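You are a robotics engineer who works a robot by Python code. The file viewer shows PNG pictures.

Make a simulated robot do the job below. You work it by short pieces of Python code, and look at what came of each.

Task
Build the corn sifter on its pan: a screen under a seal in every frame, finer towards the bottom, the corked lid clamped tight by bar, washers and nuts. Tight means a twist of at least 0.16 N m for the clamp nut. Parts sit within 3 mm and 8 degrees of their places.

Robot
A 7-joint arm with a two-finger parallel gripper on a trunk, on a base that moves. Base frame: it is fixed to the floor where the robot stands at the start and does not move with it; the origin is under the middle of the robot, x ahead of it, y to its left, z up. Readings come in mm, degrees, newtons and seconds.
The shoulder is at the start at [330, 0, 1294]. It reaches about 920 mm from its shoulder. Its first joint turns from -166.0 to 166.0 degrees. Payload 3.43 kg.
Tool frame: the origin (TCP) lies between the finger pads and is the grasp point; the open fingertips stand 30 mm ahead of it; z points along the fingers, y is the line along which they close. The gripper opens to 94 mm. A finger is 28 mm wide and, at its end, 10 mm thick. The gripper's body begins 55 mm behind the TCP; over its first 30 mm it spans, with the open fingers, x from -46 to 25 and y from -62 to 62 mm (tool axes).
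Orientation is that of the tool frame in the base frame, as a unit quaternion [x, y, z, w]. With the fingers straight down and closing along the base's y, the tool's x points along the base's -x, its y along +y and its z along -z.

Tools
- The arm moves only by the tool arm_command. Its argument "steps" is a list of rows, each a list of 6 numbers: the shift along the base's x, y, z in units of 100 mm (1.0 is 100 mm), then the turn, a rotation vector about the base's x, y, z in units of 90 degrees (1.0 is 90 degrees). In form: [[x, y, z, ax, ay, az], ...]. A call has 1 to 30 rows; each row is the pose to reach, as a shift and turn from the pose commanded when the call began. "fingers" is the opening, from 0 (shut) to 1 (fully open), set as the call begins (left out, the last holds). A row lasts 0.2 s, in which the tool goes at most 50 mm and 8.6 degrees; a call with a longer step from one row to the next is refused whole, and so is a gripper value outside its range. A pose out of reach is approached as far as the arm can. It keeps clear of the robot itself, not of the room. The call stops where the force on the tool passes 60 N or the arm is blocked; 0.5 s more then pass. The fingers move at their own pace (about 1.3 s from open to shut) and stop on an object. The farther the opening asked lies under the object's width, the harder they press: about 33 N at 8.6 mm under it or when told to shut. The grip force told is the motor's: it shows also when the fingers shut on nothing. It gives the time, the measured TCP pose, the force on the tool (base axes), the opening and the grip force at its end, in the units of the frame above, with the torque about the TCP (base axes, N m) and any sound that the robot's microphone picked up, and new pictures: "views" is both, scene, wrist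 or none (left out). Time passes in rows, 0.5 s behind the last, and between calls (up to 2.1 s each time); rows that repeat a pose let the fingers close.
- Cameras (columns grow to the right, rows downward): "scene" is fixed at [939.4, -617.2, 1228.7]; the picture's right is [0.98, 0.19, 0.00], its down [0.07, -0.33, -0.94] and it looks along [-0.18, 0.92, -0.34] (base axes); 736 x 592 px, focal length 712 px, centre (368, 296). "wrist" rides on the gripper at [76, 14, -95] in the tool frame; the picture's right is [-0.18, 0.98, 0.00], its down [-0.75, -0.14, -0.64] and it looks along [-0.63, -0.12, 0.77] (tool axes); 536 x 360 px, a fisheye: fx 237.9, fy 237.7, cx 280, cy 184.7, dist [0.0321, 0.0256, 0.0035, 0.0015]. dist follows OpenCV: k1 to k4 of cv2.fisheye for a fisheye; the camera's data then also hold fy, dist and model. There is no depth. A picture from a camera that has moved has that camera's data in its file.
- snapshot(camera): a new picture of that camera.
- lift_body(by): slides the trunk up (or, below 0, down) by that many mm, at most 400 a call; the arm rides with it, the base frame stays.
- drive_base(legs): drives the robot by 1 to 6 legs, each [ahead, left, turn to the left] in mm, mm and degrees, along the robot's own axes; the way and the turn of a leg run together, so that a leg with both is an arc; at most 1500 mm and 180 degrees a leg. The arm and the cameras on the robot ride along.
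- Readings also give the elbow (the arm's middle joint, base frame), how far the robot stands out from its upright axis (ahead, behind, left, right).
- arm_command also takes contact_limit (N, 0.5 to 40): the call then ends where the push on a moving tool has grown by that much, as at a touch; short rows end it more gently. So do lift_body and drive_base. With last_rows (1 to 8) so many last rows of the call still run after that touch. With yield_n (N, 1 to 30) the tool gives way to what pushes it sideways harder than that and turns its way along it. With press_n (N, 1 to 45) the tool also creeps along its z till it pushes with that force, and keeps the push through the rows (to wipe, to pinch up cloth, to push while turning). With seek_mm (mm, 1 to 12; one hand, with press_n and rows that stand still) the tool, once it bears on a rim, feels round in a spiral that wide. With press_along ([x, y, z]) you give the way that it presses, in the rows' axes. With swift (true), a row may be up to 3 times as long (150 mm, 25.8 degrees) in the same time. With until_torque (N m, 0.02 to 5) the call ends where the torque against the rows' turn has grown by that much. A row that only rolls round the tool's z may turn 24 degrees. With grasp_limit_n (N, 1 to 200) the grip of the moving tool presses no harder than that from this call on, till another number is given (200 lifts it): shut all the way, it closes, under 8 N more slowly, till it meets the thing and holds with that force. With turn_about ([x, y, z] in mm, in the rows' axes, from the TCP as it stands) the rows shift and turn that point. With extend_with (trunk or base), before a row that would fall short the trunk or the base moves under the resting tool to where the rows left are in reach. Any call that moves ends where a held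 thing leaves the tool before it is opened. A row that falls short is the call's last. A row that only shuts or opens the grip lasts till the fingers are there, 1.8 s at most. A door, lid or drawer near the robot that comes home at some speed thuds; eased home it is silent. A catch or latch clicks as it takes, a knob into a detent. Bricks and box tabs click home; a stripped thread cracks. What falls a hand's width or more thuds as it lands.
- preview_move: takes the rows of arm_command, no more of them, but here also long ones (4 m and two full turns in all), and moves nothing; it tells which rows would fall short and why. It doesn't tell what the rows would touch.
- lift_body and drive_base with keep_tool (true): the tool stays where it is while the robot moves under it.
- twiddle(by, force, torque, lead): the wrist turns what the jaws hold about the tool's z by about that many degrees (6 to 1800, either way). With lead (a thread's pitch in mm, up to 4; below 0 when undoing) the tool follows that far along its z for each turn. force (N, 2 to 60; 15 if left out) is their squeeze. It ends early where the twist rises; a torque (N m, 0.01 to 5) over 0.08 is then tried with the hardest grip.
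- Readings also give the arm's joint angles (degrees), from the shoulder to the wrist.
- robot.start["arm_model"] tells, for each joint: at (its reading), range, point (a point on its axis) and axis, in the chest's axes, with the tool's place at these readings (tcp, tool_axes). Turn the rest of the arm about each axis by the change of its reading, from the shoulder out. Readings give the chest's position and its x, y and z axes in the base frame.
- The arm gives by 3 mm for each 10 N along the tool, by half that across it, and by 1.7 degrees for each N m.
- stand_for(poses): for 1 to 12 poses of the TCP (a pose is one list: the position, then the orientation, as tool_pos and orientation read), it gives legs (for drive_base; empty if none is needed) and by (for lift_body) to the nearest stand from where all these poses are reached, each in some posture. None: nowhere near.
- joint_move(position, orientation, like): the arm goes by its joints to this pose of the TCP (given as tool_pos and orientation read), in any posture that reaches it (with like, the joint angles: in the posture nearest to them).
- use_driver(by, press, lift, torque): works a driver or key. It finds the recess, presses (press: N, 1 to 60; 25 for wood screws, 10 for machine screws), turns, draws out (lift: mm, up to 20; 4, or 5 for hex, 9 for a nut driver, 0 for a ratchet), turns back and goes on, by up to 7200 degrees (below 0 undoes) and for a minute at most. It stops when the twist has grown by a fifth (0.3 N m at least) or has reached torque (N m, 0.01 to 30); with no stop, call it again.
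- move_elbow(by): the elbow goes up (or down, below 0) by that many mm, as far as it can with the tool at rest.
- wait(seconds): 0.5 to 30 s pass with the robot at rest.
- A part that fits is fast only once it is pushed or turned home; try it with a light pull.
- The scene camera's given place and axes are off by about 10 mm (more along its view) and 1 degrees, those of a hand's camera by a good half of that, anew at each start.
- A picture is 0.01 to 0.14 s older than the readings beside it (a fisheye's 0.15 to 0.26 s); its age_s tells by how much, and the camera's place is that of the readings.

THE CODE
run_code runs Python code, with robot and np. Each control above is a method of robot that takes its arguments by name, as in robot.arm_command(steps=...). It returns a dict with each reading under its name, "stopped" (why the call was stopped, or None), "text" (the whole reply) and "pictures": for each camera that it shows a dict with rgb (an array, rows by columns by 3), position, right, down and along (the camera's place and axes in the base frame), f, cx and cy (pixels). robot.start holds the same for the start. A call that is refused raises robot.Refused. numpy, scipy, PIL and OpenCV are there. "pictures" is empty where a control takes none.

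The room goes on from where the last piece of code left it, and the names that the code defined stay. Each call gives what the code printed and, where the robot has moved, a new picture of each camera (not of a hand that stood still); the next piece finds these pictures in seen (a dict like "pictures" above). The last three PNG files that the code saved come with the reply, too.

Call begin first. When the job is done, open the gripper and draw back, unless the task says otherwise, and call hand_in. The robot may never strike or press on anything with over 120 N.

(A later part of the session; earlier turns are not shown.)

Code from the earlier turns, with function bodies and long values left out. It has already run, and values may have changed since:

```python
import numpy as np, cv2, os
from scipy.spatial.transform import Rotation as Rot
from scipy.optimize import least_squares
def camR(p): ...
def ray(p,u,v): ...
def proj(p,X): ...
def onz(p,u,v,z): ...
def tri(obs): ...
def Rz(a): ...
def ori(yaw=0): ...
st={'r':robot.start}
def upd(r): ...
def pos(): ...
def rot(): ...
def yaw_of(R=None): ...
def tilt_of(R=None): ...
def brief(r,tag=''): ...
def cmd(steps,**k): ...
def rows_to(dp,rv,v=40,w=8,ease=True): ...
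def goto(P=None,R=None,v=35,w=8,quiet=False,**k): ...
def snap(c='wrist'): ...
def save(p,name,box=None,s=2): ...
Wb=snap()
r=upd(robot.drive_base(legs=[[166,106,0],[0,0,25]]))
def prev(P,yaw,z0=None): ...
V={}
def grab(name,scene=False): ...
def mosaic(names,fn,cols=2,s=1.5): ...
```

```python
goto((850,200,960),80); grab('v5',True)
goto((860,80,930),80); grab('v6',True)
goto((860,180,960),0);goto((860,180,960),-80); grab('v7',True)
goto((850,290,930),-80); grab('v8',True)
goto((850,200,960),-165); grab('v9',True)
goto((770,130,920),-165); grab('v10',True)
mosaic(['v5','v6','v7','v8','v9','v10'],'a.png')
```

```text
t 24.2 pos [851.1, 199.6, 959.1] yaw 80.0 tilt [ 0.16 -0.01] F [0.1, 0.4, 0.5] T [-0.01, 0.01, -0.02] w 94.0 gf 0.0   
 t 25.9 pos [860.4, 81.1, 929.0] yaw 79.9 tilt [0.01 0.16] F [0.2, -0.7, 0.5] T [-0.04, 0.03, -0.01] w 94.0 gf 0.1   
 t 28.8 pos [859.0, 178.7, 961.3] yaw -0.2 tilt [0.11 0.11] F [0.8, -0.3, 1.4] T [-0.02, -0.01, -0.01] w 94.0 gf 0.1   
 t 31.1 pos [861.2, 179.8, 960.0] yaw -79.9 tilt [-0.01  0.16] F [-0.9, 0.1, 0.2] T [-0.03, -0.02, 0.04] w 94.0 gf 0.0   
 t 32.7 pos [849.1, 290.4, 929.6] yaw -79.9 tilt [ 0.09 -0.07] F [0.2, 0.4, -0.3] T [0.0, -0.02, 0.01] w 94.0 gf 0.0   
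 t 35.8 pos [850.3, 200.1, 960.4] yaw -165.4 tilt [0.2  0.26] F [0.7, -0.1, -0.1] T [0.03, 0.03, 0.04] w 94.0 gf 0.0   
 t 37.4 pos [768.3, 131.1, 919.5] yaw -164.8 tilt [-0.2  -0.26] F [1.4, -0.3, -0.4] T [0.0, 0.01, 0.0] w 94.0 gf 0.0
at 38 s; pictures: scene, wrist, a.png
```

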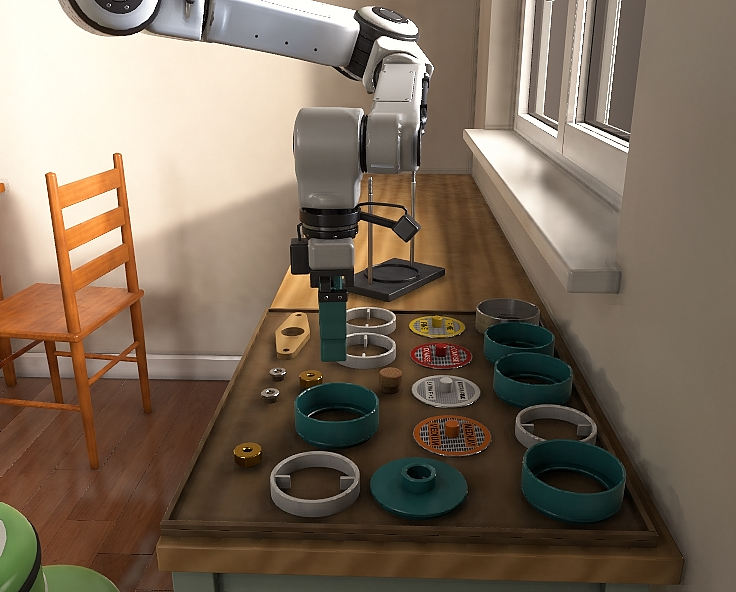

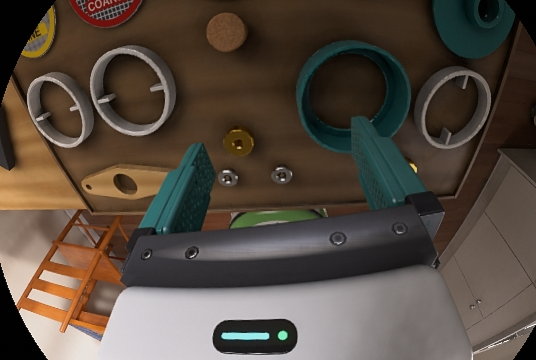

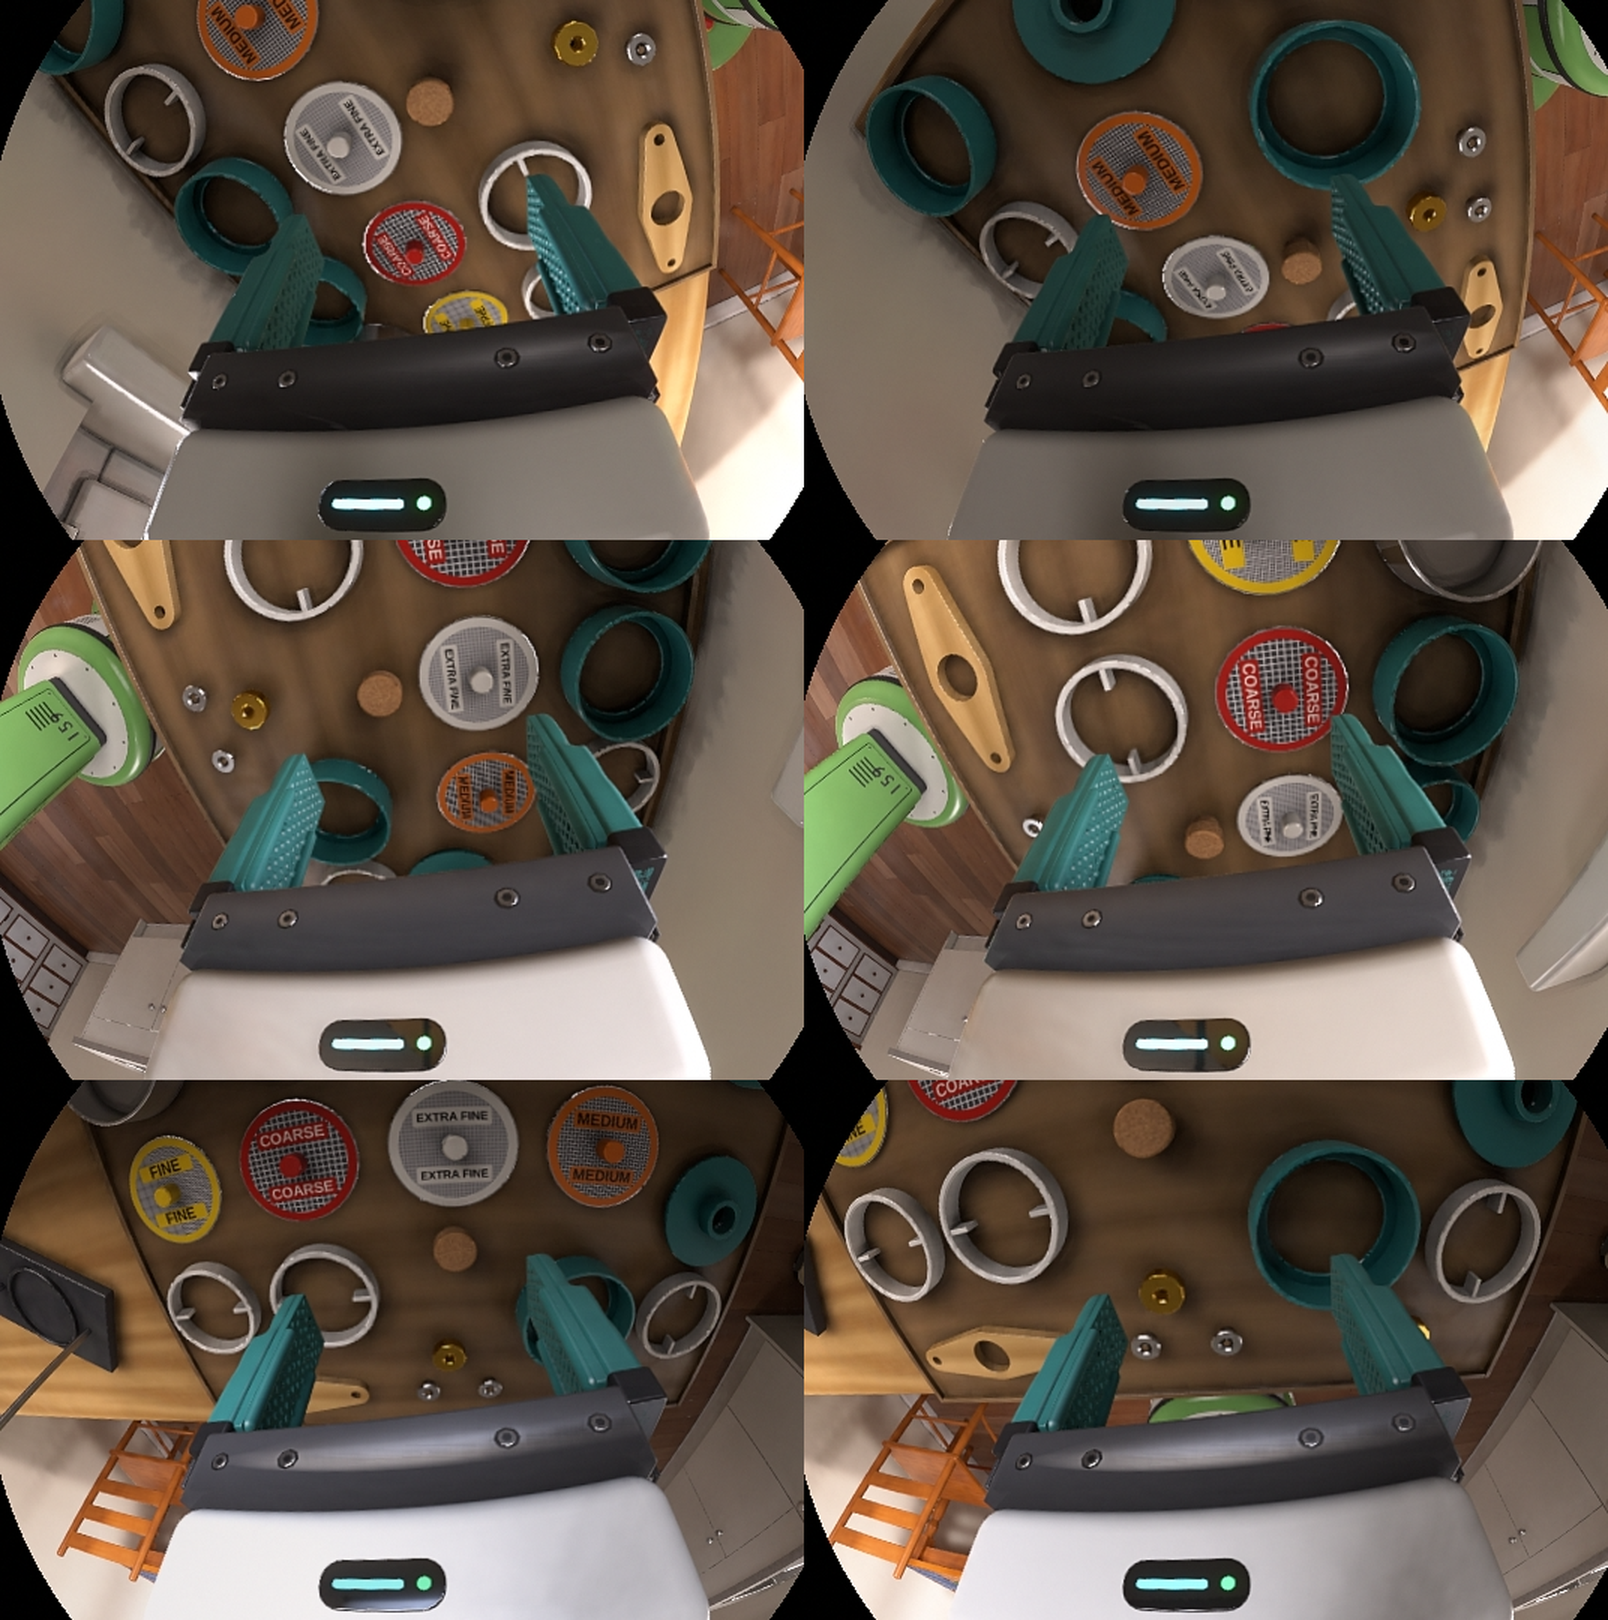

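```python
for n in ['v1','v2','v5','v7','v9']:
    p=V[n];R=Rot.from_quat(p['tq']); print(n,R.inv().apply(p['position']-p['tp']),np.round(R.inv().apply(camR(p)).ravel(),4).tolist())
def rect(p,c,z,half=60,res=0.5,half2=None):
    h2=half2 or half
    xs=np.arange(-half,half+1e-6,res); ys=np.arange(-h2,h2+1e-6,res)
    X,Y=np.meshgrid(c[0]+xs,c[1]-ys)   # right=+x, up=+y
    uv=proj(p,np.stack([X.ravel(),Y.ravel(),np.full(X.size,z)],1)).reshape(*X.shape,2).astype(np.float32)
    return cv2.remap(p['rgb'],uv[...,0],uv[...,1],cv2.INTER_CUBIC),uv
ims=[rect(V[n],(840,170),830,260,1,300)[0] for n in ['v0','v1','v2','v5','v7','v9']]
mosaic(ims,'a.png',3,1)
```

```text
v1 [ 75.66  13.3  -96.01] [-0.1835, 0.983, 0.0016, -0.7536, -0.1396, -0.6425, -0.6313, -0.119, 0.7664]
v2 [ 76.76  13.25 -95.72] [-0.1835, 0.983, 0.0027, -0.7544, -0.1391, -0.6414, -0.6302, -0.1198, 0.7672]
v5 [ 77.58  15.21 -93.66] [-0.1845, 0.9828, 0.0001, -0.754, -0.1415, -0.6414, -0.6305, -0.1184, 0.7672]
v7 [ 77.49  12.89 -94.98] [-0.186, 0.9826, 0.0005, -0.7541, -0.1424, -0.6411, -0.6299, -0.1195, 0.7675]
v9 [ 75.17  14.64 -93.62] [-0.1847, 0.9828, -0.001, -0.7529, -0.1421, -0.6427, -0.6318, -0.118, 0.7662]
at 38 s; pictures: a.png
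```

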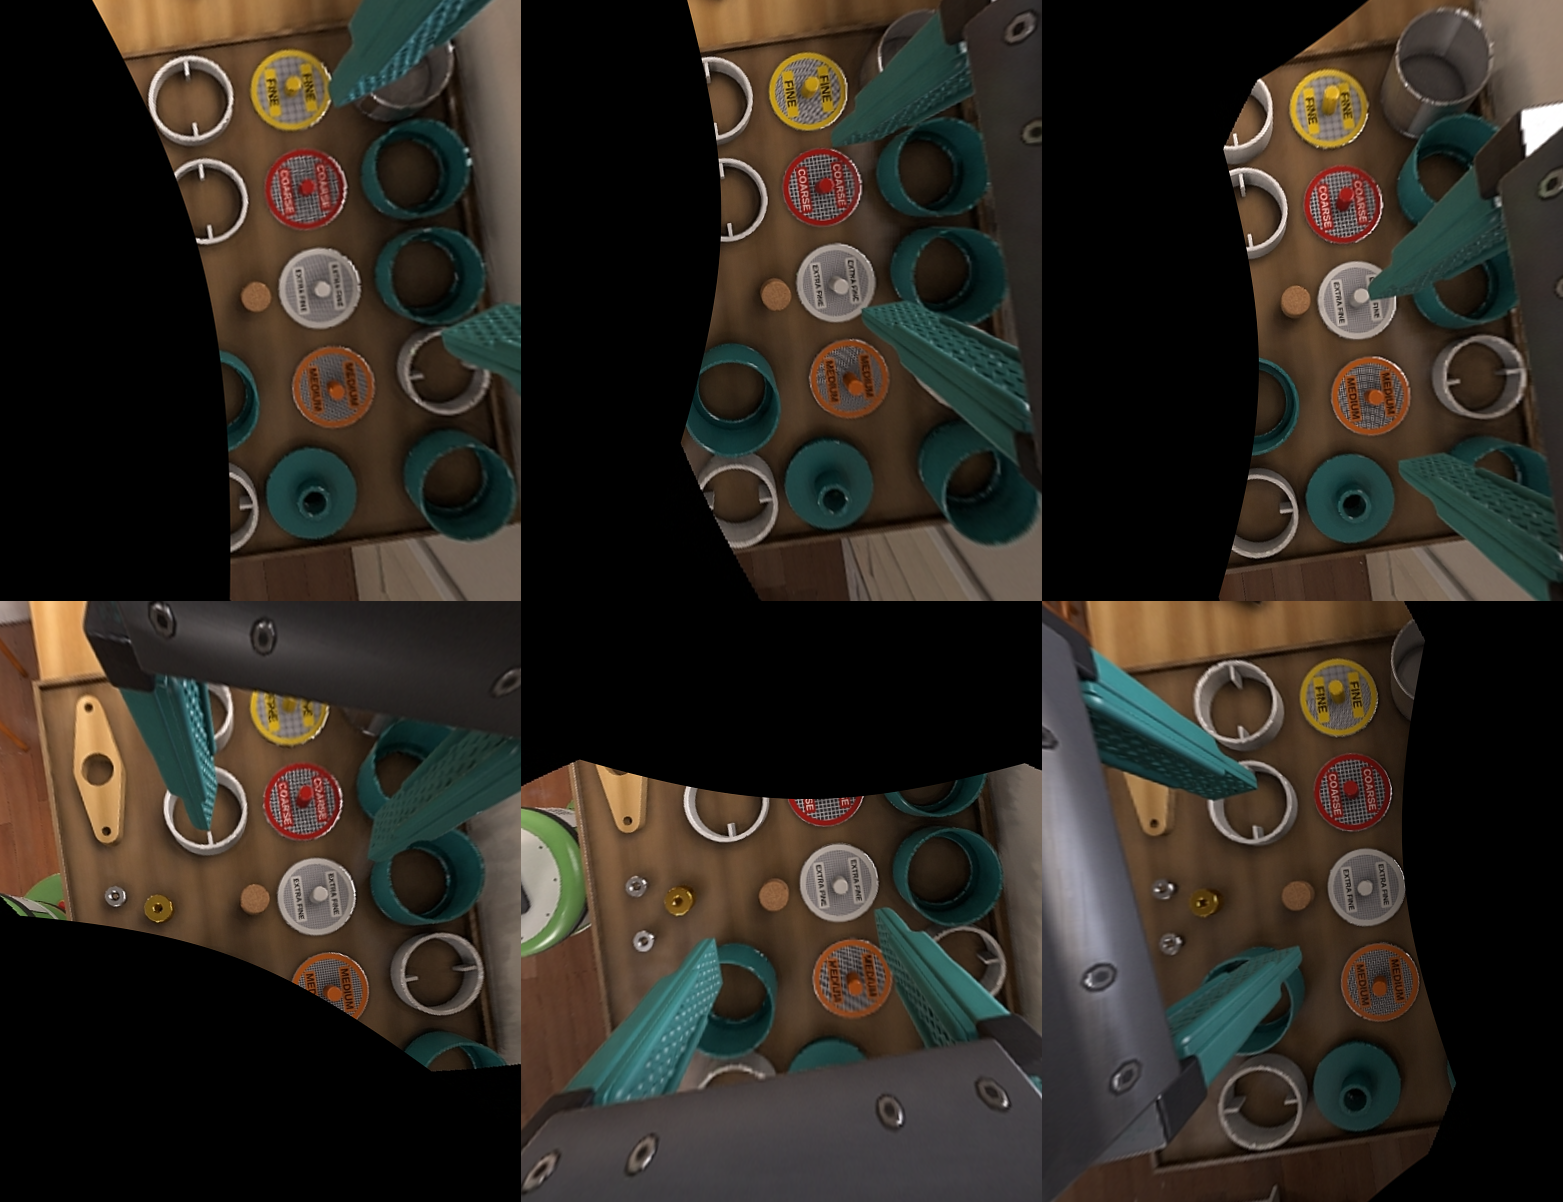

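```python
from scipy import ndimage as ndi
GM=np.zeros((360,536),np.uint8)
for poly in ([(185,150),(199,140),(209,145),(218,172),(208,234),(126,236),(138,220),(163,176),(176,166)],[(348,114),(365,113),(380,133),(394,141),(427,188),(442,193),(447,217),(363,214),(345,165)],[(120,230),(250,220),(440,200),(445,270),(475,320),(475,360),(95,360),(100,330),(118,280)]):
    cv2.fillPoly(GM,[np.array(poly)],1)
yy,xx=np.mgrid[:360,:536]
GM[(V['v5']['rgb'].max(2)<6)&(V['v7']['rgb'].max(2)<6)]=1
GM=cv2.dilate(GM,np.ones((5,5),np.uint8)); GM[:2]=1;GM[:,:2]=1;GM[:,-2:]=1;GM[-2:]=1
def masked(p,uv,mask=None):
    m=GM if (mask is None and p.get('model')=='fisheye') else mask
    H,W=p['rgb'].shape[:2]
    out=(uv[...,0]<1)|(uv[...,1]<1)|(uv[...,0]>W-2)|(uv[...,1]>H-2)
    if m is None: return out
    return out|(m[np.clip(uv[...,1].round().astype(int),0,H-1),np.clip(uv[...,0].round().astype(int),0,W-1)]>0)
def polar(p,c,z,rs,angs,mask=None):
    A,Rr=np.meshgrid(angs,rs,indexing='ij')
    X=np.stack([c[0]+Rr*np.cos(A),c[1]+Rr*np.sin(A),np.full(A.shape,float(z))],-1)
    uv=proj(p,X.reshape(-1,3)).reshape(*A.shape,2).astype(np.float32)
    im=cv2.remap(p['rgb'].astype(np.float32),uv[...,0],uv[...,1],cv2.INTER_CUBIC)
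    return im,uv,masked(p,uv,mask)
def edges(p,c,z,r,feat,dr=4,n=90,mask=None,thr=0):
    """outer edge: feat(im) falls going outward"""
    rs=np.arange(r-dr,r+dr+1e-6,0.1);angs=np.arange(n)*2*np.pi/n
    im,uv,m=polar(p,c,z,rs,angs,mask); f=feat(im)
    g=-ndi.gaussian_filter1d(f,4,axis=1,order=1,mode='nearest')
    i=g.argmax(1); ok=(~m.any(1))&(i>2)&(i<len(rs)-3)&(g.max(1)>thr)
    return uv[np.arange(n),i][ok].astype(float)
def rays(p,uv):
    uv=np.atleast_2d(uv).astype(float)
    if p.get('model')=='fisheye':
        x=(uv[:,0]-p['cx'])/p['f']; y=(uv[:,1]-p['cy'])/p['fy']; td=np.hypot(x,y); k=p['dist']; t=td.copy()
        for _ in range(8):
            t2=t*t
            t-= (t*(1+k[0]*t2+k[1]*t2**2+k[2]*t2**3+k[3]*t2**4)-td)/(1+3*k[0]*t2+5*k[1]*t2**2+7*k[2]*t2**3+9*k[3]*t2**4)
        s=np.sin(t)/np.maximum(td,1e-9); d=np.stack([x*s,y*s,np.cos(t)],1)
    else: d=np.stack([(uv[:,0]-p['cx'])/p['f'],(uv[:,1]-p['cy'])/p['f'],np.ones(len(uv))],1)
    d=d@camR(p); return d/np.linalg.norm(d,axis=1)[:,None]
def bp(p,uv,z):
    d=rays(p,uv);o=np.array(p['position'],float); return o+d*((z-o[2])/d[:,2])[:,None]
def fitc(xy,c0,r0,fixr=False):
    f=lambda q:np.hypot(xy[:,0]-q[0],xy[:,1]-q[1])-(r0 if fixr else q[2])
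    s=least_squares(f,[c0[0],c0[1],r0],loss='cauchy',f_scale=0.5); return s.x,np.median(abs(s.fun))
fmax=lambda im:im.max(-1)
scr={'fine':(870,378),'coarse':(884,281),'xfine':(898,182),'medium':(913,85)}
OBS=[]
for n in ['v%d'%i for i in range(11)]:
    p=V[n]
    for k,c in scr.items():
        best=None
        for dx in range(-18,19,3):
            for dy in range(-18,19,3):
                im,uv,m=polar(p,(c[0]+dx,c[1]+dy),822,np.array([37.,43.]),np.arange(40)*np.pi/20)
                ok=~m.any(1); sc=np.clip((fmax(im)[:,0]-fmax(im)[:,1])[ok],-40,40).sum()
                if best is None or sc>best[0]: best=(sc,c[0]+dx,c[1]+dy)
        q=np.array([best[1],best[2],40.])
        for it in range(3):
            e=edges(p,q,822,q[2],fmax,dr=3.5 if it==0 else 2.5,thr=0.8)
            if len(e)<50: break
            q,res=fitc(bp(p,e,822),q,q[2])
        else:
            print(n,k,q,len(e),round(res,2))
            if res<0.4: OBS.append((n,k,e))
```

```text
v0 fine [872.47 384.23  41.2 ] 74 0.19
v0 coarse [886.99 282.8   42.13] 90 0.21
v0 xfine [901.64 181.49  41.44] 90 0.28
v0 medium [915.66  80.23  41.98] 90 0.27
v1 fine [869.64 383.57  40.45] 80 0.19
v1 coarse [883.58 284.27  41.05] 83 0.18
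v1 xfine [898.25 185.31  40.54] 80 0.19
v1 medium [912.    86.07  40.97] 90 0.26
v2 fine [868.59 370.97  40.46] 90 0.31
v2 coarse [882.95 272.01  41.01] 90 0.15
v2 xfine [897.66 172.68  40.44] 74 0.16
v2 medium [911.84  73.6   40.94] 90 0.22
v3 fine [863.8  364.4   40.66] 90 0.26
v3 coarse [877.85 265.53  41.27] 77 0.28
v3 medium [905.9   67.41  41.18] 59 0.24
v4 xfine [889.54 179.45  40.97] 65 0.2
v5 coarse [884.39 275.18  40.9 ] 90 0.29
v5 xfine [898.87 176.61  40.19] 90 0.21
v5 medium [912.54  78.63  40.4 ] 51 0.1
v6 xfine [899.32 167.49  40.22] 90 0.22
v6 medium [912.74  69.4   40.43] 81 0.18
v7 xfine [899.05 186.1   40.42] 86 0.22
v7 medium [912.51  86.94  40.71] 66 0.25
v8 coarse [883.6  293.56  40.39] 80 0.11
v8 xfine [897.67 196.02  39.71] 53 0.18
v9 fine [874.68 379.98  40.18] 90 0.2
v9 coarse [888.71 281.9   40.62] 90 0.11
v9 xfine [903.24 183.51  40.08] 78 0.18
v9 medium [917.31  85.02  40.63] 84 0.12
at 38 s; pictures: none, as the robot has not moved
```

```python
CAM_T=np.array([76,14,-95.])
Rs=[]; Ts=[]
for n in ['v%d'%i for i in range(11)]:
    p=V[n];R=Rot.from_quat(p['tq']); Rs.append(R.inv().as_matrix()@camR(p).T); Ts.append(R.inv().apply(p['position']-p['tp']))
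CAM_R=Rot.from_matrix(np.array(Rs)).mean(); print(np.mean(Ts,0),np.std(Ts,0))
def corr(p,x,use='cam'):
    q=dict(p)
    if use=='cam': Rc=camR(p).T; o=np.array(p['position'],float)
    else:
        R=Rot.from_quat(p['tq']); Rc=(R*CAM_R).as_matrix(); o=p['tp']+R.apply(CAM_T)
    o=o+Rc@x[:3]; Rc=Rc@Rot.from_rotvec(np.radians(x[3:6])).as_matrix()
    q['position']=o; q['right'],q['down'],q['along']=Rc.T
    return q
ks=list(scr)
def res(x,use):
    out=[]
    for n,k,e in OBS:
        q=corr(V[n],x[:6],use); i=ks.index(k); X=bp(q,e[::3],x[6]); 
        out.append((np.hypot(X[:,0]-x[7+3*i],X[:,1]-x[8+3*i])-x[9+3*i])*230/np.linalg.norm(X-q['position'],axis=1))
    out.append(x[:3]/5*0.5); out.append(x[3:6]/0.6*0.5)
    return np.concatenate(out)
x0=np.r_[np.zeros(6),822,np.ravel([[*scr[k],40] for k in ks])]
for use in ('tool','cam'):
    s=least_squares(res,x0,args=(use,),loss='soft_l1',f_scale=0.5)
    print(use,s.x,np.std(s.fun),np.median(abs(s.fun)))
    for n,k,e in OBS:
        q=corr(V[n],s.x[:6],use); i=ks.index(k)
        c,_=fitc(bp(q,e,s.x[6]),s.x[7+3*i:9+3*i],40); print(' ',n,k,c-s.x[7+3*i:10+3*i],end=';')
    print()
```

```text
[ 76.48  14.17 -95.06] [0.89 1.   0.97]
tool [  1.02  14.4  -20.57  -0.07   0.12  -0.08 828.06 872.51 395.42  43.71 888.13 288.61  44.32 904.69 181.53  43.77 919.58  74.72  44.1 ] 0.541098648506447 0.33052161876659447
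  v0 fine [ 0.37 -0.71 -0.3 ];  v0 coarse [ 0.52 -0.73  0.05];  v0 xfine [-0.15 -0.28 -0.14];  v0 medium [0.16 0.03 0.07];  v1 fine [ 0.31  0.88 -0.07];  v1 coarse [-0.2   0.63 -0.1 ];  v1 xfine [-0.91  1.21 -0.16];  v1 medium [-0.97  1.4  -0.09];  v2 fine [-0.64  0.97  0.18];  v2 coarse [-0.68  0.41  0.08];  v2 xfine [-1.32  0.02 -0.08];  v2 medium [-0.87 -0.07  0.04];  v3 fine [-0.28 -0.87  0.09];  v3 coarse [-0.25 -0.32  0.18];  v3 medium [-0.38  0.05  0.45];  v4 xfine [1.31 0.4  0.52];  v5 coarse [1.06 0.13 0.25];  v5 xfine [ 0.48 -0.15 -0.02];  v5 medium [ 0.68  0.11 -0.18];  v6 xfine [ 0.72  0.23 -0.07];  v6 medium [ 0.49  0.49 -0.18];  v7 xfine [ 0.52 -0.84 -0.01];  v7 medium [ 0.69 -1.46  0.05];  v8 coarse [ 0.02 -0.04 -0.01];  v8 xfine [-0.64  0.01 -0.16];  v9 fine [-0.09 -0.23  0.01];  v9 coarse [-0.14 -0.1  -0.14];  v9 xfine [-0.61 -0.   -0.19];  v9 medium [ 0.09 -0.23  0.07];
cam [  1.68  30.28 -35.55   0.53  -0.12   0.05 848.33 873.3  394.48  43.71 888.2  287.42  44.3  903.74 180.65  43.78 918.59  73.5   44.15] 0.6099382086869278 0.3975876575447904
  v0 fine [ 0.08 -0.83 -0.41];  v0 coarse [ 0.45 -0.81  0.11];  v0 xfine [ 0.22 -1.01 -0.08];  v0 medium [ 0.02 -0.89  0.17];  v1 fine [0.82 1.53 0.  ];  v1 coarse [0.82 0.91 0.07];  v1 xfine [0.96 0.46 0.04];  v1 medium [0.74 0.17 0.12];  v2 fine [-1.24  0.82 -0.12];  v2 coarse [-0.59  0.45  0.07];  v2 xfine [-0.41 -0.39 -0.04];  v2 medium [-0.18 -0.63  0.09];  v3 fine [ 1.11 -0.02 -0.02];  v3 coarse [1.15 0.24 0.13];  v3 medium [ 0.56 -0.01 -0.05];  v4 xfine [0.95 0.34 0.26];  v5 coarse [-0.52 -1.53 -0.21];  v5 xfine [-0.34 -1.18 -0.2 ];  v5 medium [-0.28 -0.63 -0.09];  v6 xfine [ 0.22  0.25 -0.  ];  v6 medium [0.19 0.6  0.12];  v7 xfine [-0.2   1.18 -0.02];  v7 medium [-1.06  1.42 -0.44];  v8 coarse [-0.04  0.62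 -0.06];  v8 xfine [-0.71  1.07 -0.63];  v9 fine [-0.73 -0.57 -0.06];  v9 coarse [-0.62 -0.16 -0.18];  v9 xfine [-0.57 -0.33 -0.25];  v9 medium [-0.35 -0.19 -0.02];
at 38 s; pictures: none, as the robot has not moved
```

```python
for i in range(3):
    r=robot.wait(seconds=0.5); q=robot.snapshot(camera='wrist'); print(r['tool_pos'],r['orientation'],q['pictures']['wrist']['position'],q['pictures']['wrist']['along'],r['joint angles'])
print(q['text'])
r=cmd([[0]*6],views='wrist'); R=rot(); print(r['tool_pos'],R.inv().apply(r['pictures']['wrist']['position']-pos()))
r=cmd([[0]*6],views='wrist'); R=rot(); print(r['tool_pos'],R.inv().apply(r['pictures']['wrist']['position']-pos()))
r=cmd([[0,0,0.3,0,0,0]],views='wrist'); R=rot(); print(r['tool_pos'],R.inv().apply(r['pictures']['wrist']['position']-pos()))
r=robot.wait(seconds=0.5); q=robot.snapshot(camera='wrist'); print(r['tool_pos'],r['orientation'],q['pictures']['wrist']['position'],R.inv().apply(q['pictures']['wrist']['position']-r['tool_pos']))
```

```text
[769.3, 130.6, 918.4] [0.991, 0.132, -0.002, 0.003] [ 847.2  136.5 1013. ] [-0.64 -0.06 -0.76] [-14.0, 81.0, 112.8, 119.5, -70.6, -74.9, 80.0]
[769.2, 130.6, 918.4] [0.991, 0.132, -0.002, 0.003] [ 847.2  136.5 1013. ] [-0.64 -0.06 -0.76] [-14.0, 81.0, 112.8, 119.5, -70.6, -74.9, 80.0]
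[769.2, 130.6, 918.4] [0.991, 0.132, -0.002, 0.003] [ 847.1  136.5 1013. ] [-0.64 -0.06 -0.76] [-14.0, 81.0, 112.8, 119.5, -70.6, -74.9, 80.0]
taken
[769.3, 130.6, 918.4] [ 76.28  15.21 -94.88]
[769.3, 130.6, 918.4] [ 76.28  15.21 -94.88]
[768.7, 131.5, 949.4] [ 76.78  15.6  -95.18]
[768.4, 131.0, 949.9] [0.991, 0.132, -0.003, 0.002] [ 845.4  136.5 1044. ] [ 75.34  15.21 -94.38]
at 41 s; pictures: scene, wrist
```

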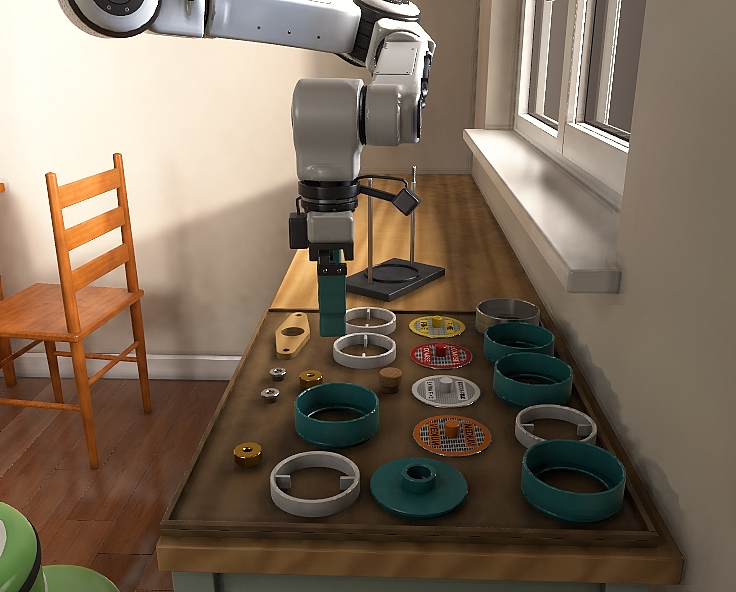

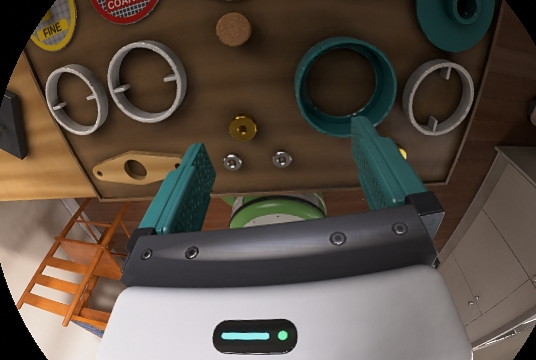

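```python
st['cp']=pos(); st['cR']=rot(); st['n']=1
def resync():
    st['cp']=pos(); st['cR']=rot(); st['n']=1
def cmd(steps,fuse=True,**k):
    r=upd(robot.arm_command(steps=[[float(x) for x in s] for s in steps],**k))
    l=np.array(steps[-1],float)
    cp=st['cp']+l[:3]*100; cR=Rot.from_rotvec(np.radians(l[3:]*90))*st['cR']
    special=any(a in k for a in ('press_n','yield_n','turn_about','seek_mm'))
    if r['stopped'] or special or np.linalg.norm(cp-pos())>6: resync(); st['err']=None
    else:
        st['cp'],st['cR']=cp,cR; st['err']=(pos()-cp,np.degrees((rot()*cR.inv()).as_rotvec()))
        if fuse and np.linalg.norm(r['force'])<3.5:
            st['n']=min(st['n']+1,8); g=1/st['n']
            st['cp']=cp+g*(pos()-cp); st['cR']=Rot.from_rotvec(g*(rot()*cR.inv()).as_rotvec())*cR
    return r
def goto(P=None,R=None,v=35,w=8,quiet=False,hold=0,**k):
    P=st['cp'].copy() if P is None else np.array(P,float)
    R=st['cR'] if R is None else (ori(R) if np.isscalar(R) else R)
    while True:
        dp=P-st['cp']; rv=(R*st['cR'].inv()).as_rotvec()
        rows=rows_to(dp,rv,v,w); rows+= [rows[-1]]*hold
        if len(rows)>30:
            r=cmd(rows[:30],**k)
            if r['stopped']: break
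        else:
            r=cmd(rows,**k); break
    if not quiet: brief(r); 
    if not quiet and st['err'] is not None: print('     err',*st['err'])
    return r
def grab(name,scene=False):
    upd(robot.wait(seconds=0.5))
    p=dict(snap('wrist')); ex=dict(tp=pos(),tq=rot().as_quat(),w=st['r']['grip_width'],cp=st['cp'].copy(),cq=st['cR'].as_quat(),J=st['r']['joint angles']); p.update(ex); V[name]=p
    if scene:
        q=dict(snap('scene')); q.update(ex); V[name+'_s']=q
    return p
def tl(yaw,pitch=0,roll=0):  # pitch>0: camera looks more straight down
    return ori(yaw)*Rot.from_euler('y',pitch,degrees=True)*Rot.from_euler('x',roll,degrees=True)
goto((830,200,960),-80)
goto((830,200,960),0)
goto((850,230,940),tl(10,25)); grab('t1',True)
goto((850,170,930),tl(10,-20)); grab('t2',True)
goto((860,230,940),tl(10,5,25)); grab('t3',True)
goto((860,230,940),tl(10,5,-25)); grab('t4',True)
goto((870,150,900),tl(10,0,0)); grab('t5',True)
goto((860,320,900),tl(10,0,0)); grab('t6',True)
goto((860,220,1040),tl(10,15,0)); grab('t7',True)
mosaic(['t1','t2','t3','t4','t5','t6'],'a.png')
```

```text
t 43.7 pos [831.5, 198.0, 960.0] yaw -79.9 tilt [-0.59  0.19] F [0.3, 0.2, -0.5] T [-0.01, 0.0, -0.01] w 94.0 gf 0.1   
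     err [ 1.5 -2.   0. ] [0.19 0.59 0.14]
 t 46.1 pos [830.9, 200.9, 960.6] yaw 0.1 tilt [-0.11 -0.11] F [0.1, -0.3, 0.4] T [0.01, 0.01, 0.01] w 94.0 gf 0.0   
     err [0.9 0.9 0.6] [-0.11  0.11  0.11]
 t 47.4 pos [848.9, 228.6, 940.1] yaw 9.7 tilt [-23.71  -3.93] F [0.5, -0.1, 0.2] T [-0.02, -0.02, 0.01] w 94.0 gf 0.1   
     err [-1.1 -1.4  0.1] [ 0.17 -0.18 -0.28]
 t 49.5 pos [849.9, 170.0, 930.3] yaw 9.9 tilt [19.39  3.61] F [0.0, -0.5, 0.2] T [0.0, 0.01, 0.0] w 94.0 gf 0.0   
     err [-0.1  0.   0.3] [ 0.24 -0.1  -0.06]
 t 51.5 pos [860.6, 230.3, 939.9] yaw 12.4 tilt [ -0.25 -24.94] F [0.2, 0.3, 0.1] T [-0.03, -0.02, 0.0] w 94.0 gf 0.1   
     err [ 0.6  0.3 -0.1] [-0.34  0.03  0.07]
 t 53.8 pos [861.0, 230.2, 940.4] yaw 7.7 tilt [-8.76 23.19] F [0.0, -0.7, -0.3] T [-0.03, 0.0, 0.0] w 94.0 gf 0.0   
     err [1.  0.2 0.4] [0.15 0.09 0.06]
 t 55.5 pos [869.4, 148.1, 900.9] yaw 10.0 tilt [-0.23 -0.02] F [-0.8, -0.1, 0.5] T [-0.01, 0.01, -0.05] w 94.0 gf 0.1   
     err [-0.6 -1.9  0.9] [-0.02  0.23 -0.02]
 t 57.4 pos [859.5, 319.5, 898.1] yaw 9.9 tilt [-0.22 -0.13] F [-0.3, 0.5, 0.6] T [0.02, 0.01, -0.02] w 94.0 gf 0.2   
     err [-0.5 -0.5 -1.9] [-0.13  0.22 -0.13]
 t 59.4 pos [859.2, 219.5, 1039.9] yaw 9.8 tilt [-14.28  -2.48] F [-0.4, 0.5, 0.1] T [0.0, 0.01, -0.02] w 94.0 gf 0.0   
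     err [-0.8 -0.5 -0.1] [ 0.05 -0.35 -0.16]
at 60 s; pictures: scene, wrist, a.png
```

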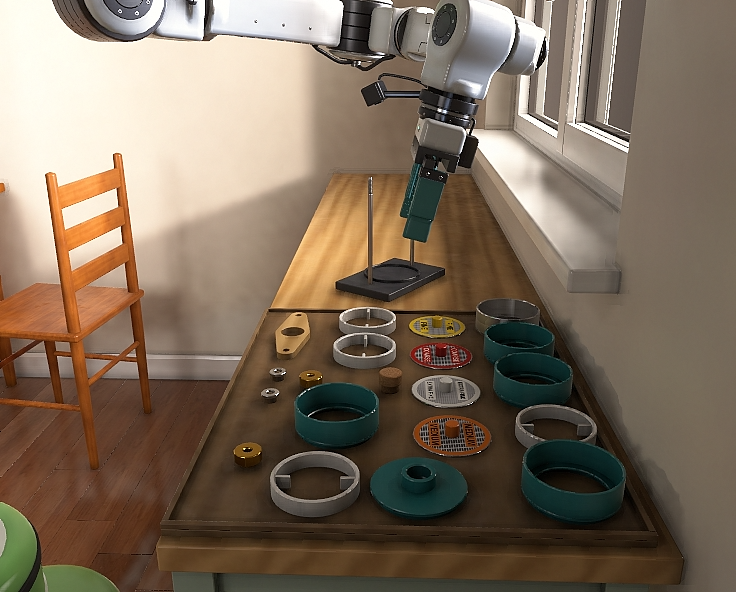

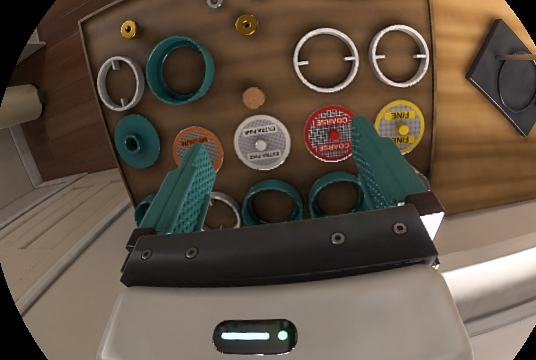

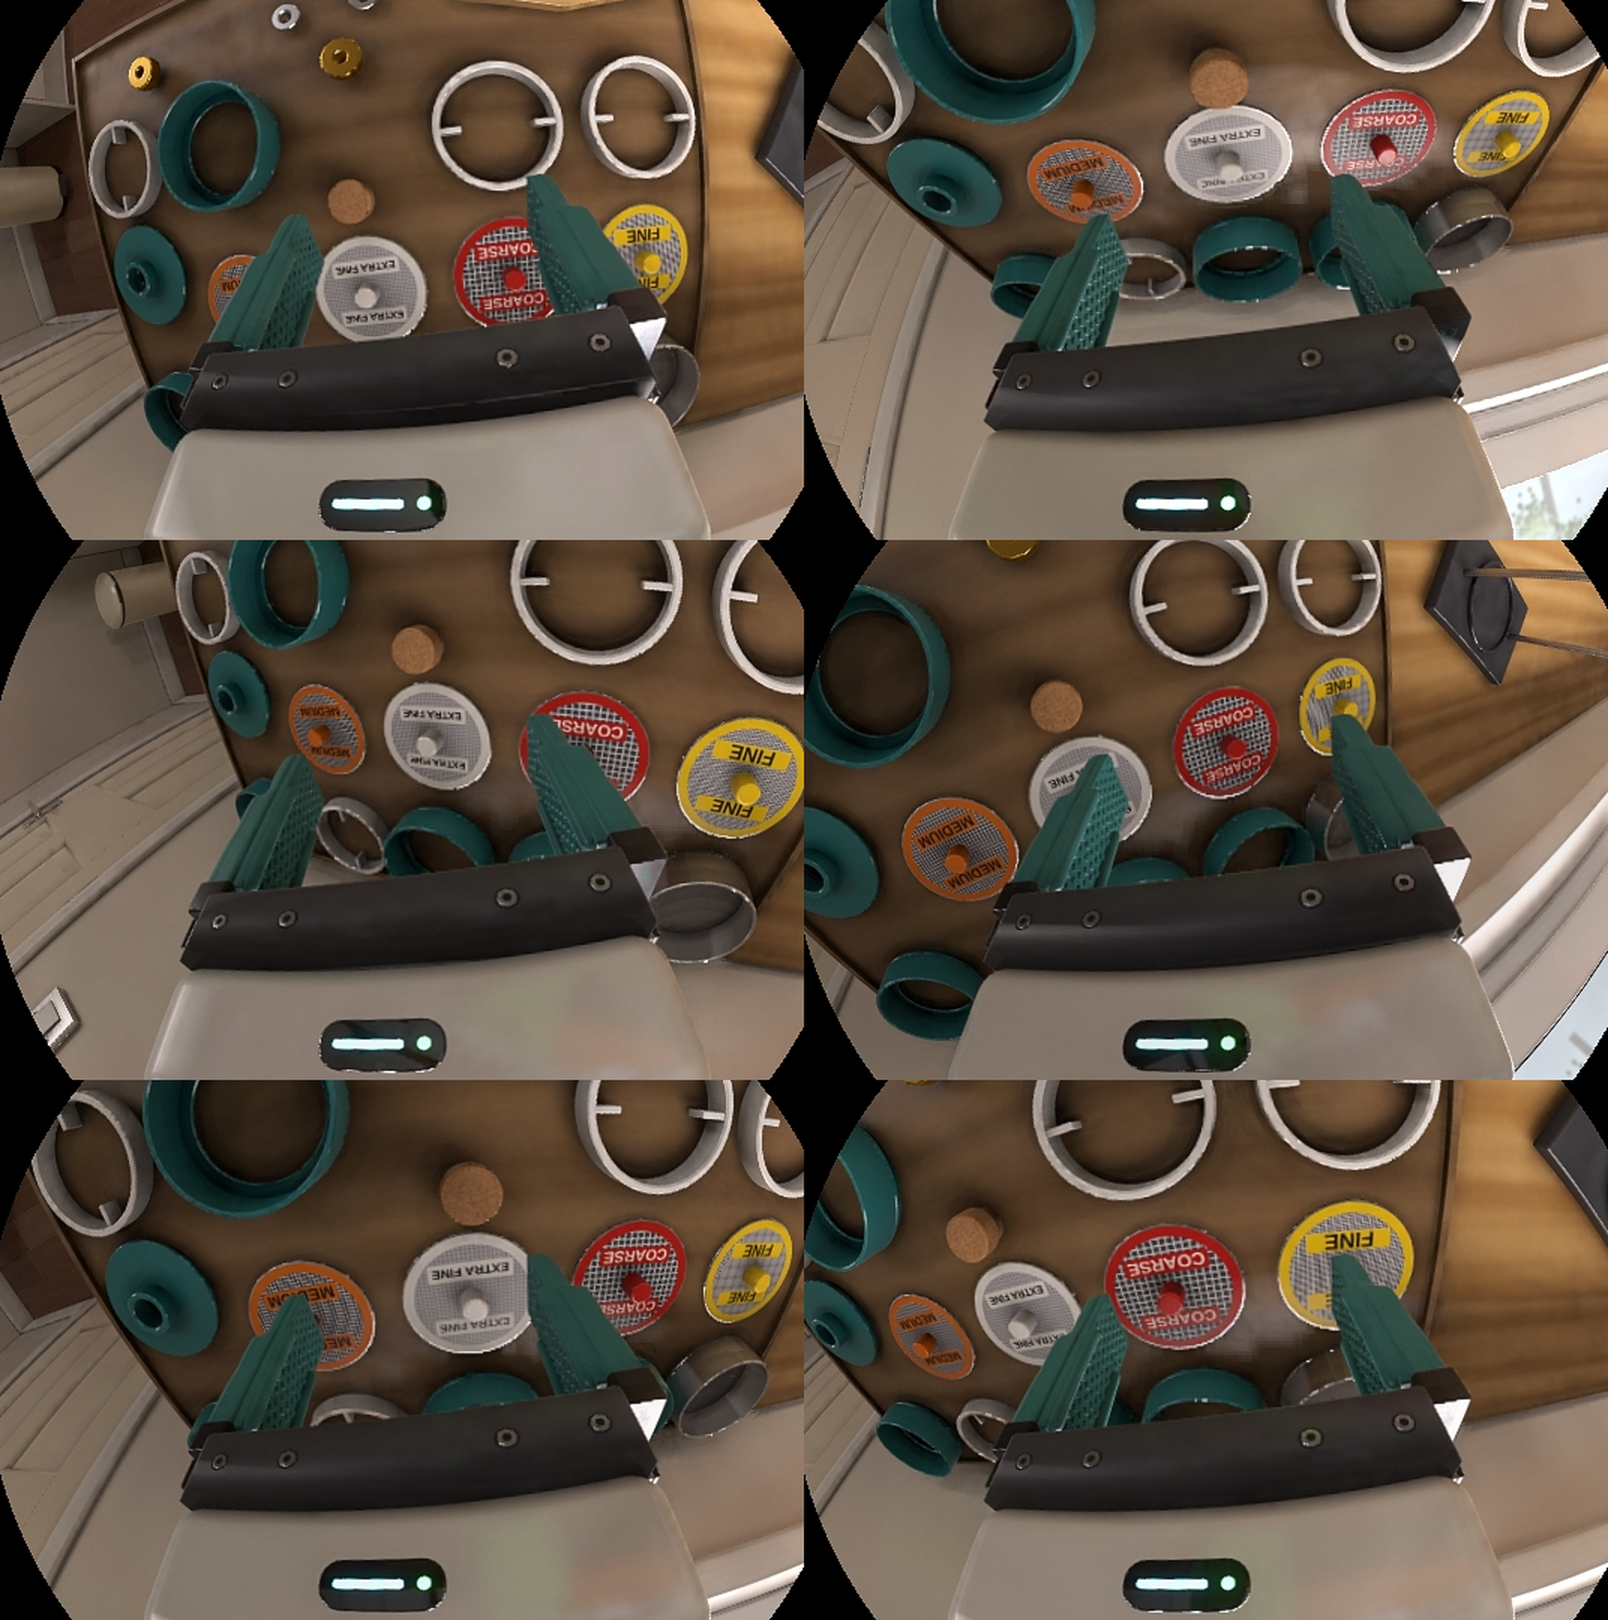

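```python
scr={'fine':(872.5,395.4),'coarse':(888.1,288.6),'xfine':(904.7,181.5),'medium':(919.6,74.7)}
def corr(p,x,use='mix'):
    q=dict(p); C=[]
    if use in('cam','mix','all'): C.append((Rot.from_matrix(camR(p).T),np.array(p['position'],float)))
    if use in('tool','mix','all') or (use=='cmd' and 'cp' not in p):
        R=Rot.from_quat(p['tq']); C.append((R*CAM_R,p['tp']+R.apply(CAM_T)))
    if use in('cmd','all') and 'cp' in p:
        R=Rot.from_quat(p['cq']); C.append((R*CAM_R,p['cp']+R.apply(CAM_T)))
    Rc=Rot.concatenate([c[0] for c in C]).mean().as_matrix(); o=np.mean([c[1] for c in C],0)
    o=o+Rc@x[:3]; Rc=Rc@Rot.from_rotvec(np.radians(x[3:6])).as_matrix()
    q['position']=o; q['right'],q['down'],q['along']=Rc.T
    return q
OBS=[]
names=['v%d'%i for i in range(11)]+['t%d'%i for i in range(1,8)]
for n in names:
    p=corr(V[n],np.zeros(6))
    for k,c in scr.items():
        q=np.array([*c,44.])
        for it in range(3):
            e=edges(p,q,803,44,fmax,dr=5 if it==0 else 2.5,thr=0.8)
            if len(e)<45: break
            q,rs_=fitc(bp(p,e,803),q,q[2])
        else:
            if rs_<0.4: OBS.append((n,k,e))
print(len(OBS))
x0=np.r_[np.zeros(6),803,np.ravel([[*scr[k],44] for k in ks])]
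def res(x,use):
    out=[];Q={n:corr(V[n],x[:6],use) for n in names}
    for n,k,e in OBS:
        q=Q[n]; i=ks.index(k); X=bp(q,e[::3],x[6]); 
        out.append((np.hypot(X[:,0]-x[7+3*i],X[:,1]-x[8+3*i])-x[9+3*i])*230/np.linalg.norm(X-q['position'],axis=1))
    out.append(x[:3]/5*0.5); out.append(x[3:6]/0.6*0.5)
    return np.concatenate(out)
for use in ('tool','cam','mix','cmd','all'):
    s=least_squares(res,x0,args=(use,),loss='soft_l1',f_scale=0.5)
    print(use,s.x,round(np.std(s.fun),3),np.median(abs(s.fun)))
    D={}
    for n,k,e in OBS:
        q=corr(V[n],s.x[:6],use); i=ks.index(k)
        c,_=fitc(bp(q,e,s.x[6]),s.x[7+3*i:9+3*i],44); D.setdefault(n,[]).append(c-s.x[7+3*i:10+3*i])
    print({n:np.round(np.mean(d,0)[:2],1).tolist() for n,d in D.items()})
```

```text
53
tool [  1.32   3.85  -7.95  -0.02   0.09  -0.19 811.03 872.57 395.96  43.78 888.16 288.87  44.4  904.82 181.72  43.9  919.86  74.61  44.22] 0.594 0.40103717136919304
{'v0': [-0.0, -0.9], 'v1': [-0.5, 0.7], 'v2': [-1.4, 0.2], 'v3': [-0.8, -0.7], 'v4': [1.3, 0.4], 'v5': [0.8, -0.2], 'v6': [0.5, 0.5], 'v7': [0.5, -1.1], 'v8': [-0.2, -0.2], 'v9': [-0.2, -0.0], 't1': [-0.6, 0.0], 't2': [0.1, 0.3], 't3': [0.8, 0.0], 't4': [1.1, -0.0], 't5': [-0.3, 0.2], 't6': [-1.0, 0.5], 't7': [0.5, -0.2]}
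cam [  1.68   3.6   -7.24   0.07  -0.1   -0.05 810.06 873.27 394.98  43.73 888.36 287.92  44.31 904.06 180.9   43.88 918.94  73.75  44.29] 0.607 0.41060062315517454
{'v0': [0.7, -1.1], 'v1': [0.8, 0.2], 'v2': [-1.4, -0.6], 'v3': [0.8, 0.2], 'v4': [1.3, 0.3], 'v5': [-0.5, -1.4], 'v6': [-0.1, 0.3], 'v7': [-0.8, 1.1], 'v8': [-0.4, 0.6], 'v9': [-0.5, -0.4], 't1': [-0.7, -0.5], 't2': [-0.5, 0.6], 't3': [0.2, -0.3], 't4': [-0.5, -0.4], 't5': [0.8, 0.4], 't6': [0.3, 0.5], 't7': [-0.2, 0.1]}
mix [  1.43   3.72  -7.57   0.03   0.01  -0.13 810.49 872.89 395.47  43.74 888.27 288.38  44.35 904.44 181.33  43.88 919.43  74.19  44.25] 0.486 0.3004971537672896
{'v0': [0.3, -1.0], 'v1': [0.2, 0.4], 'v2': [-1.4, -0.2], 'v3': [-0.1, -0.2], 'v4': [1.3, 0.4], 'v5': [0.2, -0.8], 'v6': [0.2, 0.4], 'v7': [-0.1, 0.0], 'v8': [-0.3, 0.2], 'v9': [-0.4, -0.2], 't1': [-0.7, -0.2], 't2': [-0.2, 0.4], 't3': [0.5, -0.2], 't4': [0.3, -0.2], 't5': [0.2, 0.3], 't6': [-0.3, 0.5], 't7': [0.2, -0.0]}
cmd [  0.86   3.46  -7.74  -0.1    0.11  -0.02 811.25 873.   395.84  43.75 888.38 288.72  44.36 904.57 181.69  43.81 919.54  74.86  44.22] 0.552 0.33945154316099263
{'v0': [0.1, -0.6], 'v1': [-0.5, 0.7], 'v2': [-1.0, 0.1], 'v3': [-0.1, -0.7], 'v4': [1.5, -0.0], 'v5': [0.8, -0.2], 'v6': [0.9, 0.1], 'v7': [0.5, -1.3], 'v8': [-0.5, -0.2], 'v9': [-0.2, -0.2], 't1': [-1.0, 0.2], 't2': [-0.2, -0.4], 't3': [0.4, 0.3], 't4': [-0.0, 0.1], 't5': [-0.1, 1.5], 't6': [0.2, 0.2], 't7': [-0.0, 0.1]}
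all [  1.21   3.8   -7.69   0.02   0.03  -0.09 810.76 872.96 395.53  43.74 888.3  288.38  44.36 904.41 181.36  43.85 919.41  74.28  44.24] 0.478 0.2861069011328967
{'v0': [0.3, -1.0], 'v1': [0.1, 0.3], 'v2': [-1.4, -0.3], 'v3': [0.1, -0.2], 'v4': [1.3, 0.2], 'v5': [0.2, -0.8], 'v6': [0.3, 0.2], 'v7': [-0.2, -0.1], 'v8': [-0.4, 0.2], 'v9': [-0.4, -0.2], 't1': [-0.8, -0.1], 't2': [-0.2, 0.2], 't3': [0.5, -0.0], 't4': [0.2, -0.1], 't5': [0.2, 0.8], 't6': [-0.1, 0.4], 't7': [0.1, 0.0]}
at 60 s; pictures: none, as the robot has not moved
```

```python
XW=s.x[:6].copy()
def C(n):
    p=V[n] if isinstance(n,str) else n
    return corr(p,XW,'all')
goto((800,420,1090),10)
goto((770,560,1090),10); grab('b1',True)
goto((760,520,1090),60); grab('b2',True)
goto((760,620,1090),-20); goto((760,620,1090),-100); grab('b3',True)
goto((740,600,1090),-150); grab('b4',True)
mosaic(['b1','b2','b3','b4'],'a.png')
```

```text
t 61.7 pos [799.5, 420.1, 1090.4] yaw 9.8 tilt [0.08 0.35] F [0.0, -0.4, 0.8] T [0.03, -0.02, 0.01] w 94.0 gf 0.0   
     err [-0.5  0.1  0.4] [ 0.35 -0.08 -0.24]
 t 63.1 pos [770.1, 561.0, 1089.4] yaw 9.9 tilt [-0.1  -0.12] F [-0.6, -0.1, -0.1] T [0.0, 0.02, 0.05] w 94.0 gf 0.0   
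     err [ 0.1  1.  -0.6] [-0.12  0.1  -0.13]
 t 65.4 pos [760.4, 519.9, 1088.9] yaw 60.3 tilt [-0.17  0.3 ] F [1.0, -0.6, -0.1] T [0.0, 0.02, -0.01] w 94.0 gf 0.1   
     err [ 0.4 -0.1 -1.1] [0.3  0.17 0.26]
 t 68.7 pos [760.2, 619.9, 1090.4] yaw -20.1 tilt [-0.13 -0.09] F [0.2, -0.4, -0.3] T [-0.01, 0.02, -0.01] w 94.0 gf 0.0   
     err [ 0.2 -0.1  0.4] [-0.09  0.13 -0.15]
 t 71.2 pos [760.4, 619.8, 1090.2] yaw -100.0 tilt [-0.09 -0.07] F [0.3, -0.3, 0.1] T [-0.03, 0.04, 0.01] w 94.0 gf 0.1   
     err [ 0.4 -0.2  0.2] [-0.07  0.09  0.02]
 t 73.6 pos [740.8, 600.2, 1091.0] yaw -149.9 tilt [0. 0.] F [-0.2, 0.2, -0.2] T [0.04, 0.01, -0.02] w 94.0 gf 0.0   
     err [0.8 0.2 1. ] [0.   0.   0.13]
at 74 s; pictures: scene, wrist, a.png
```

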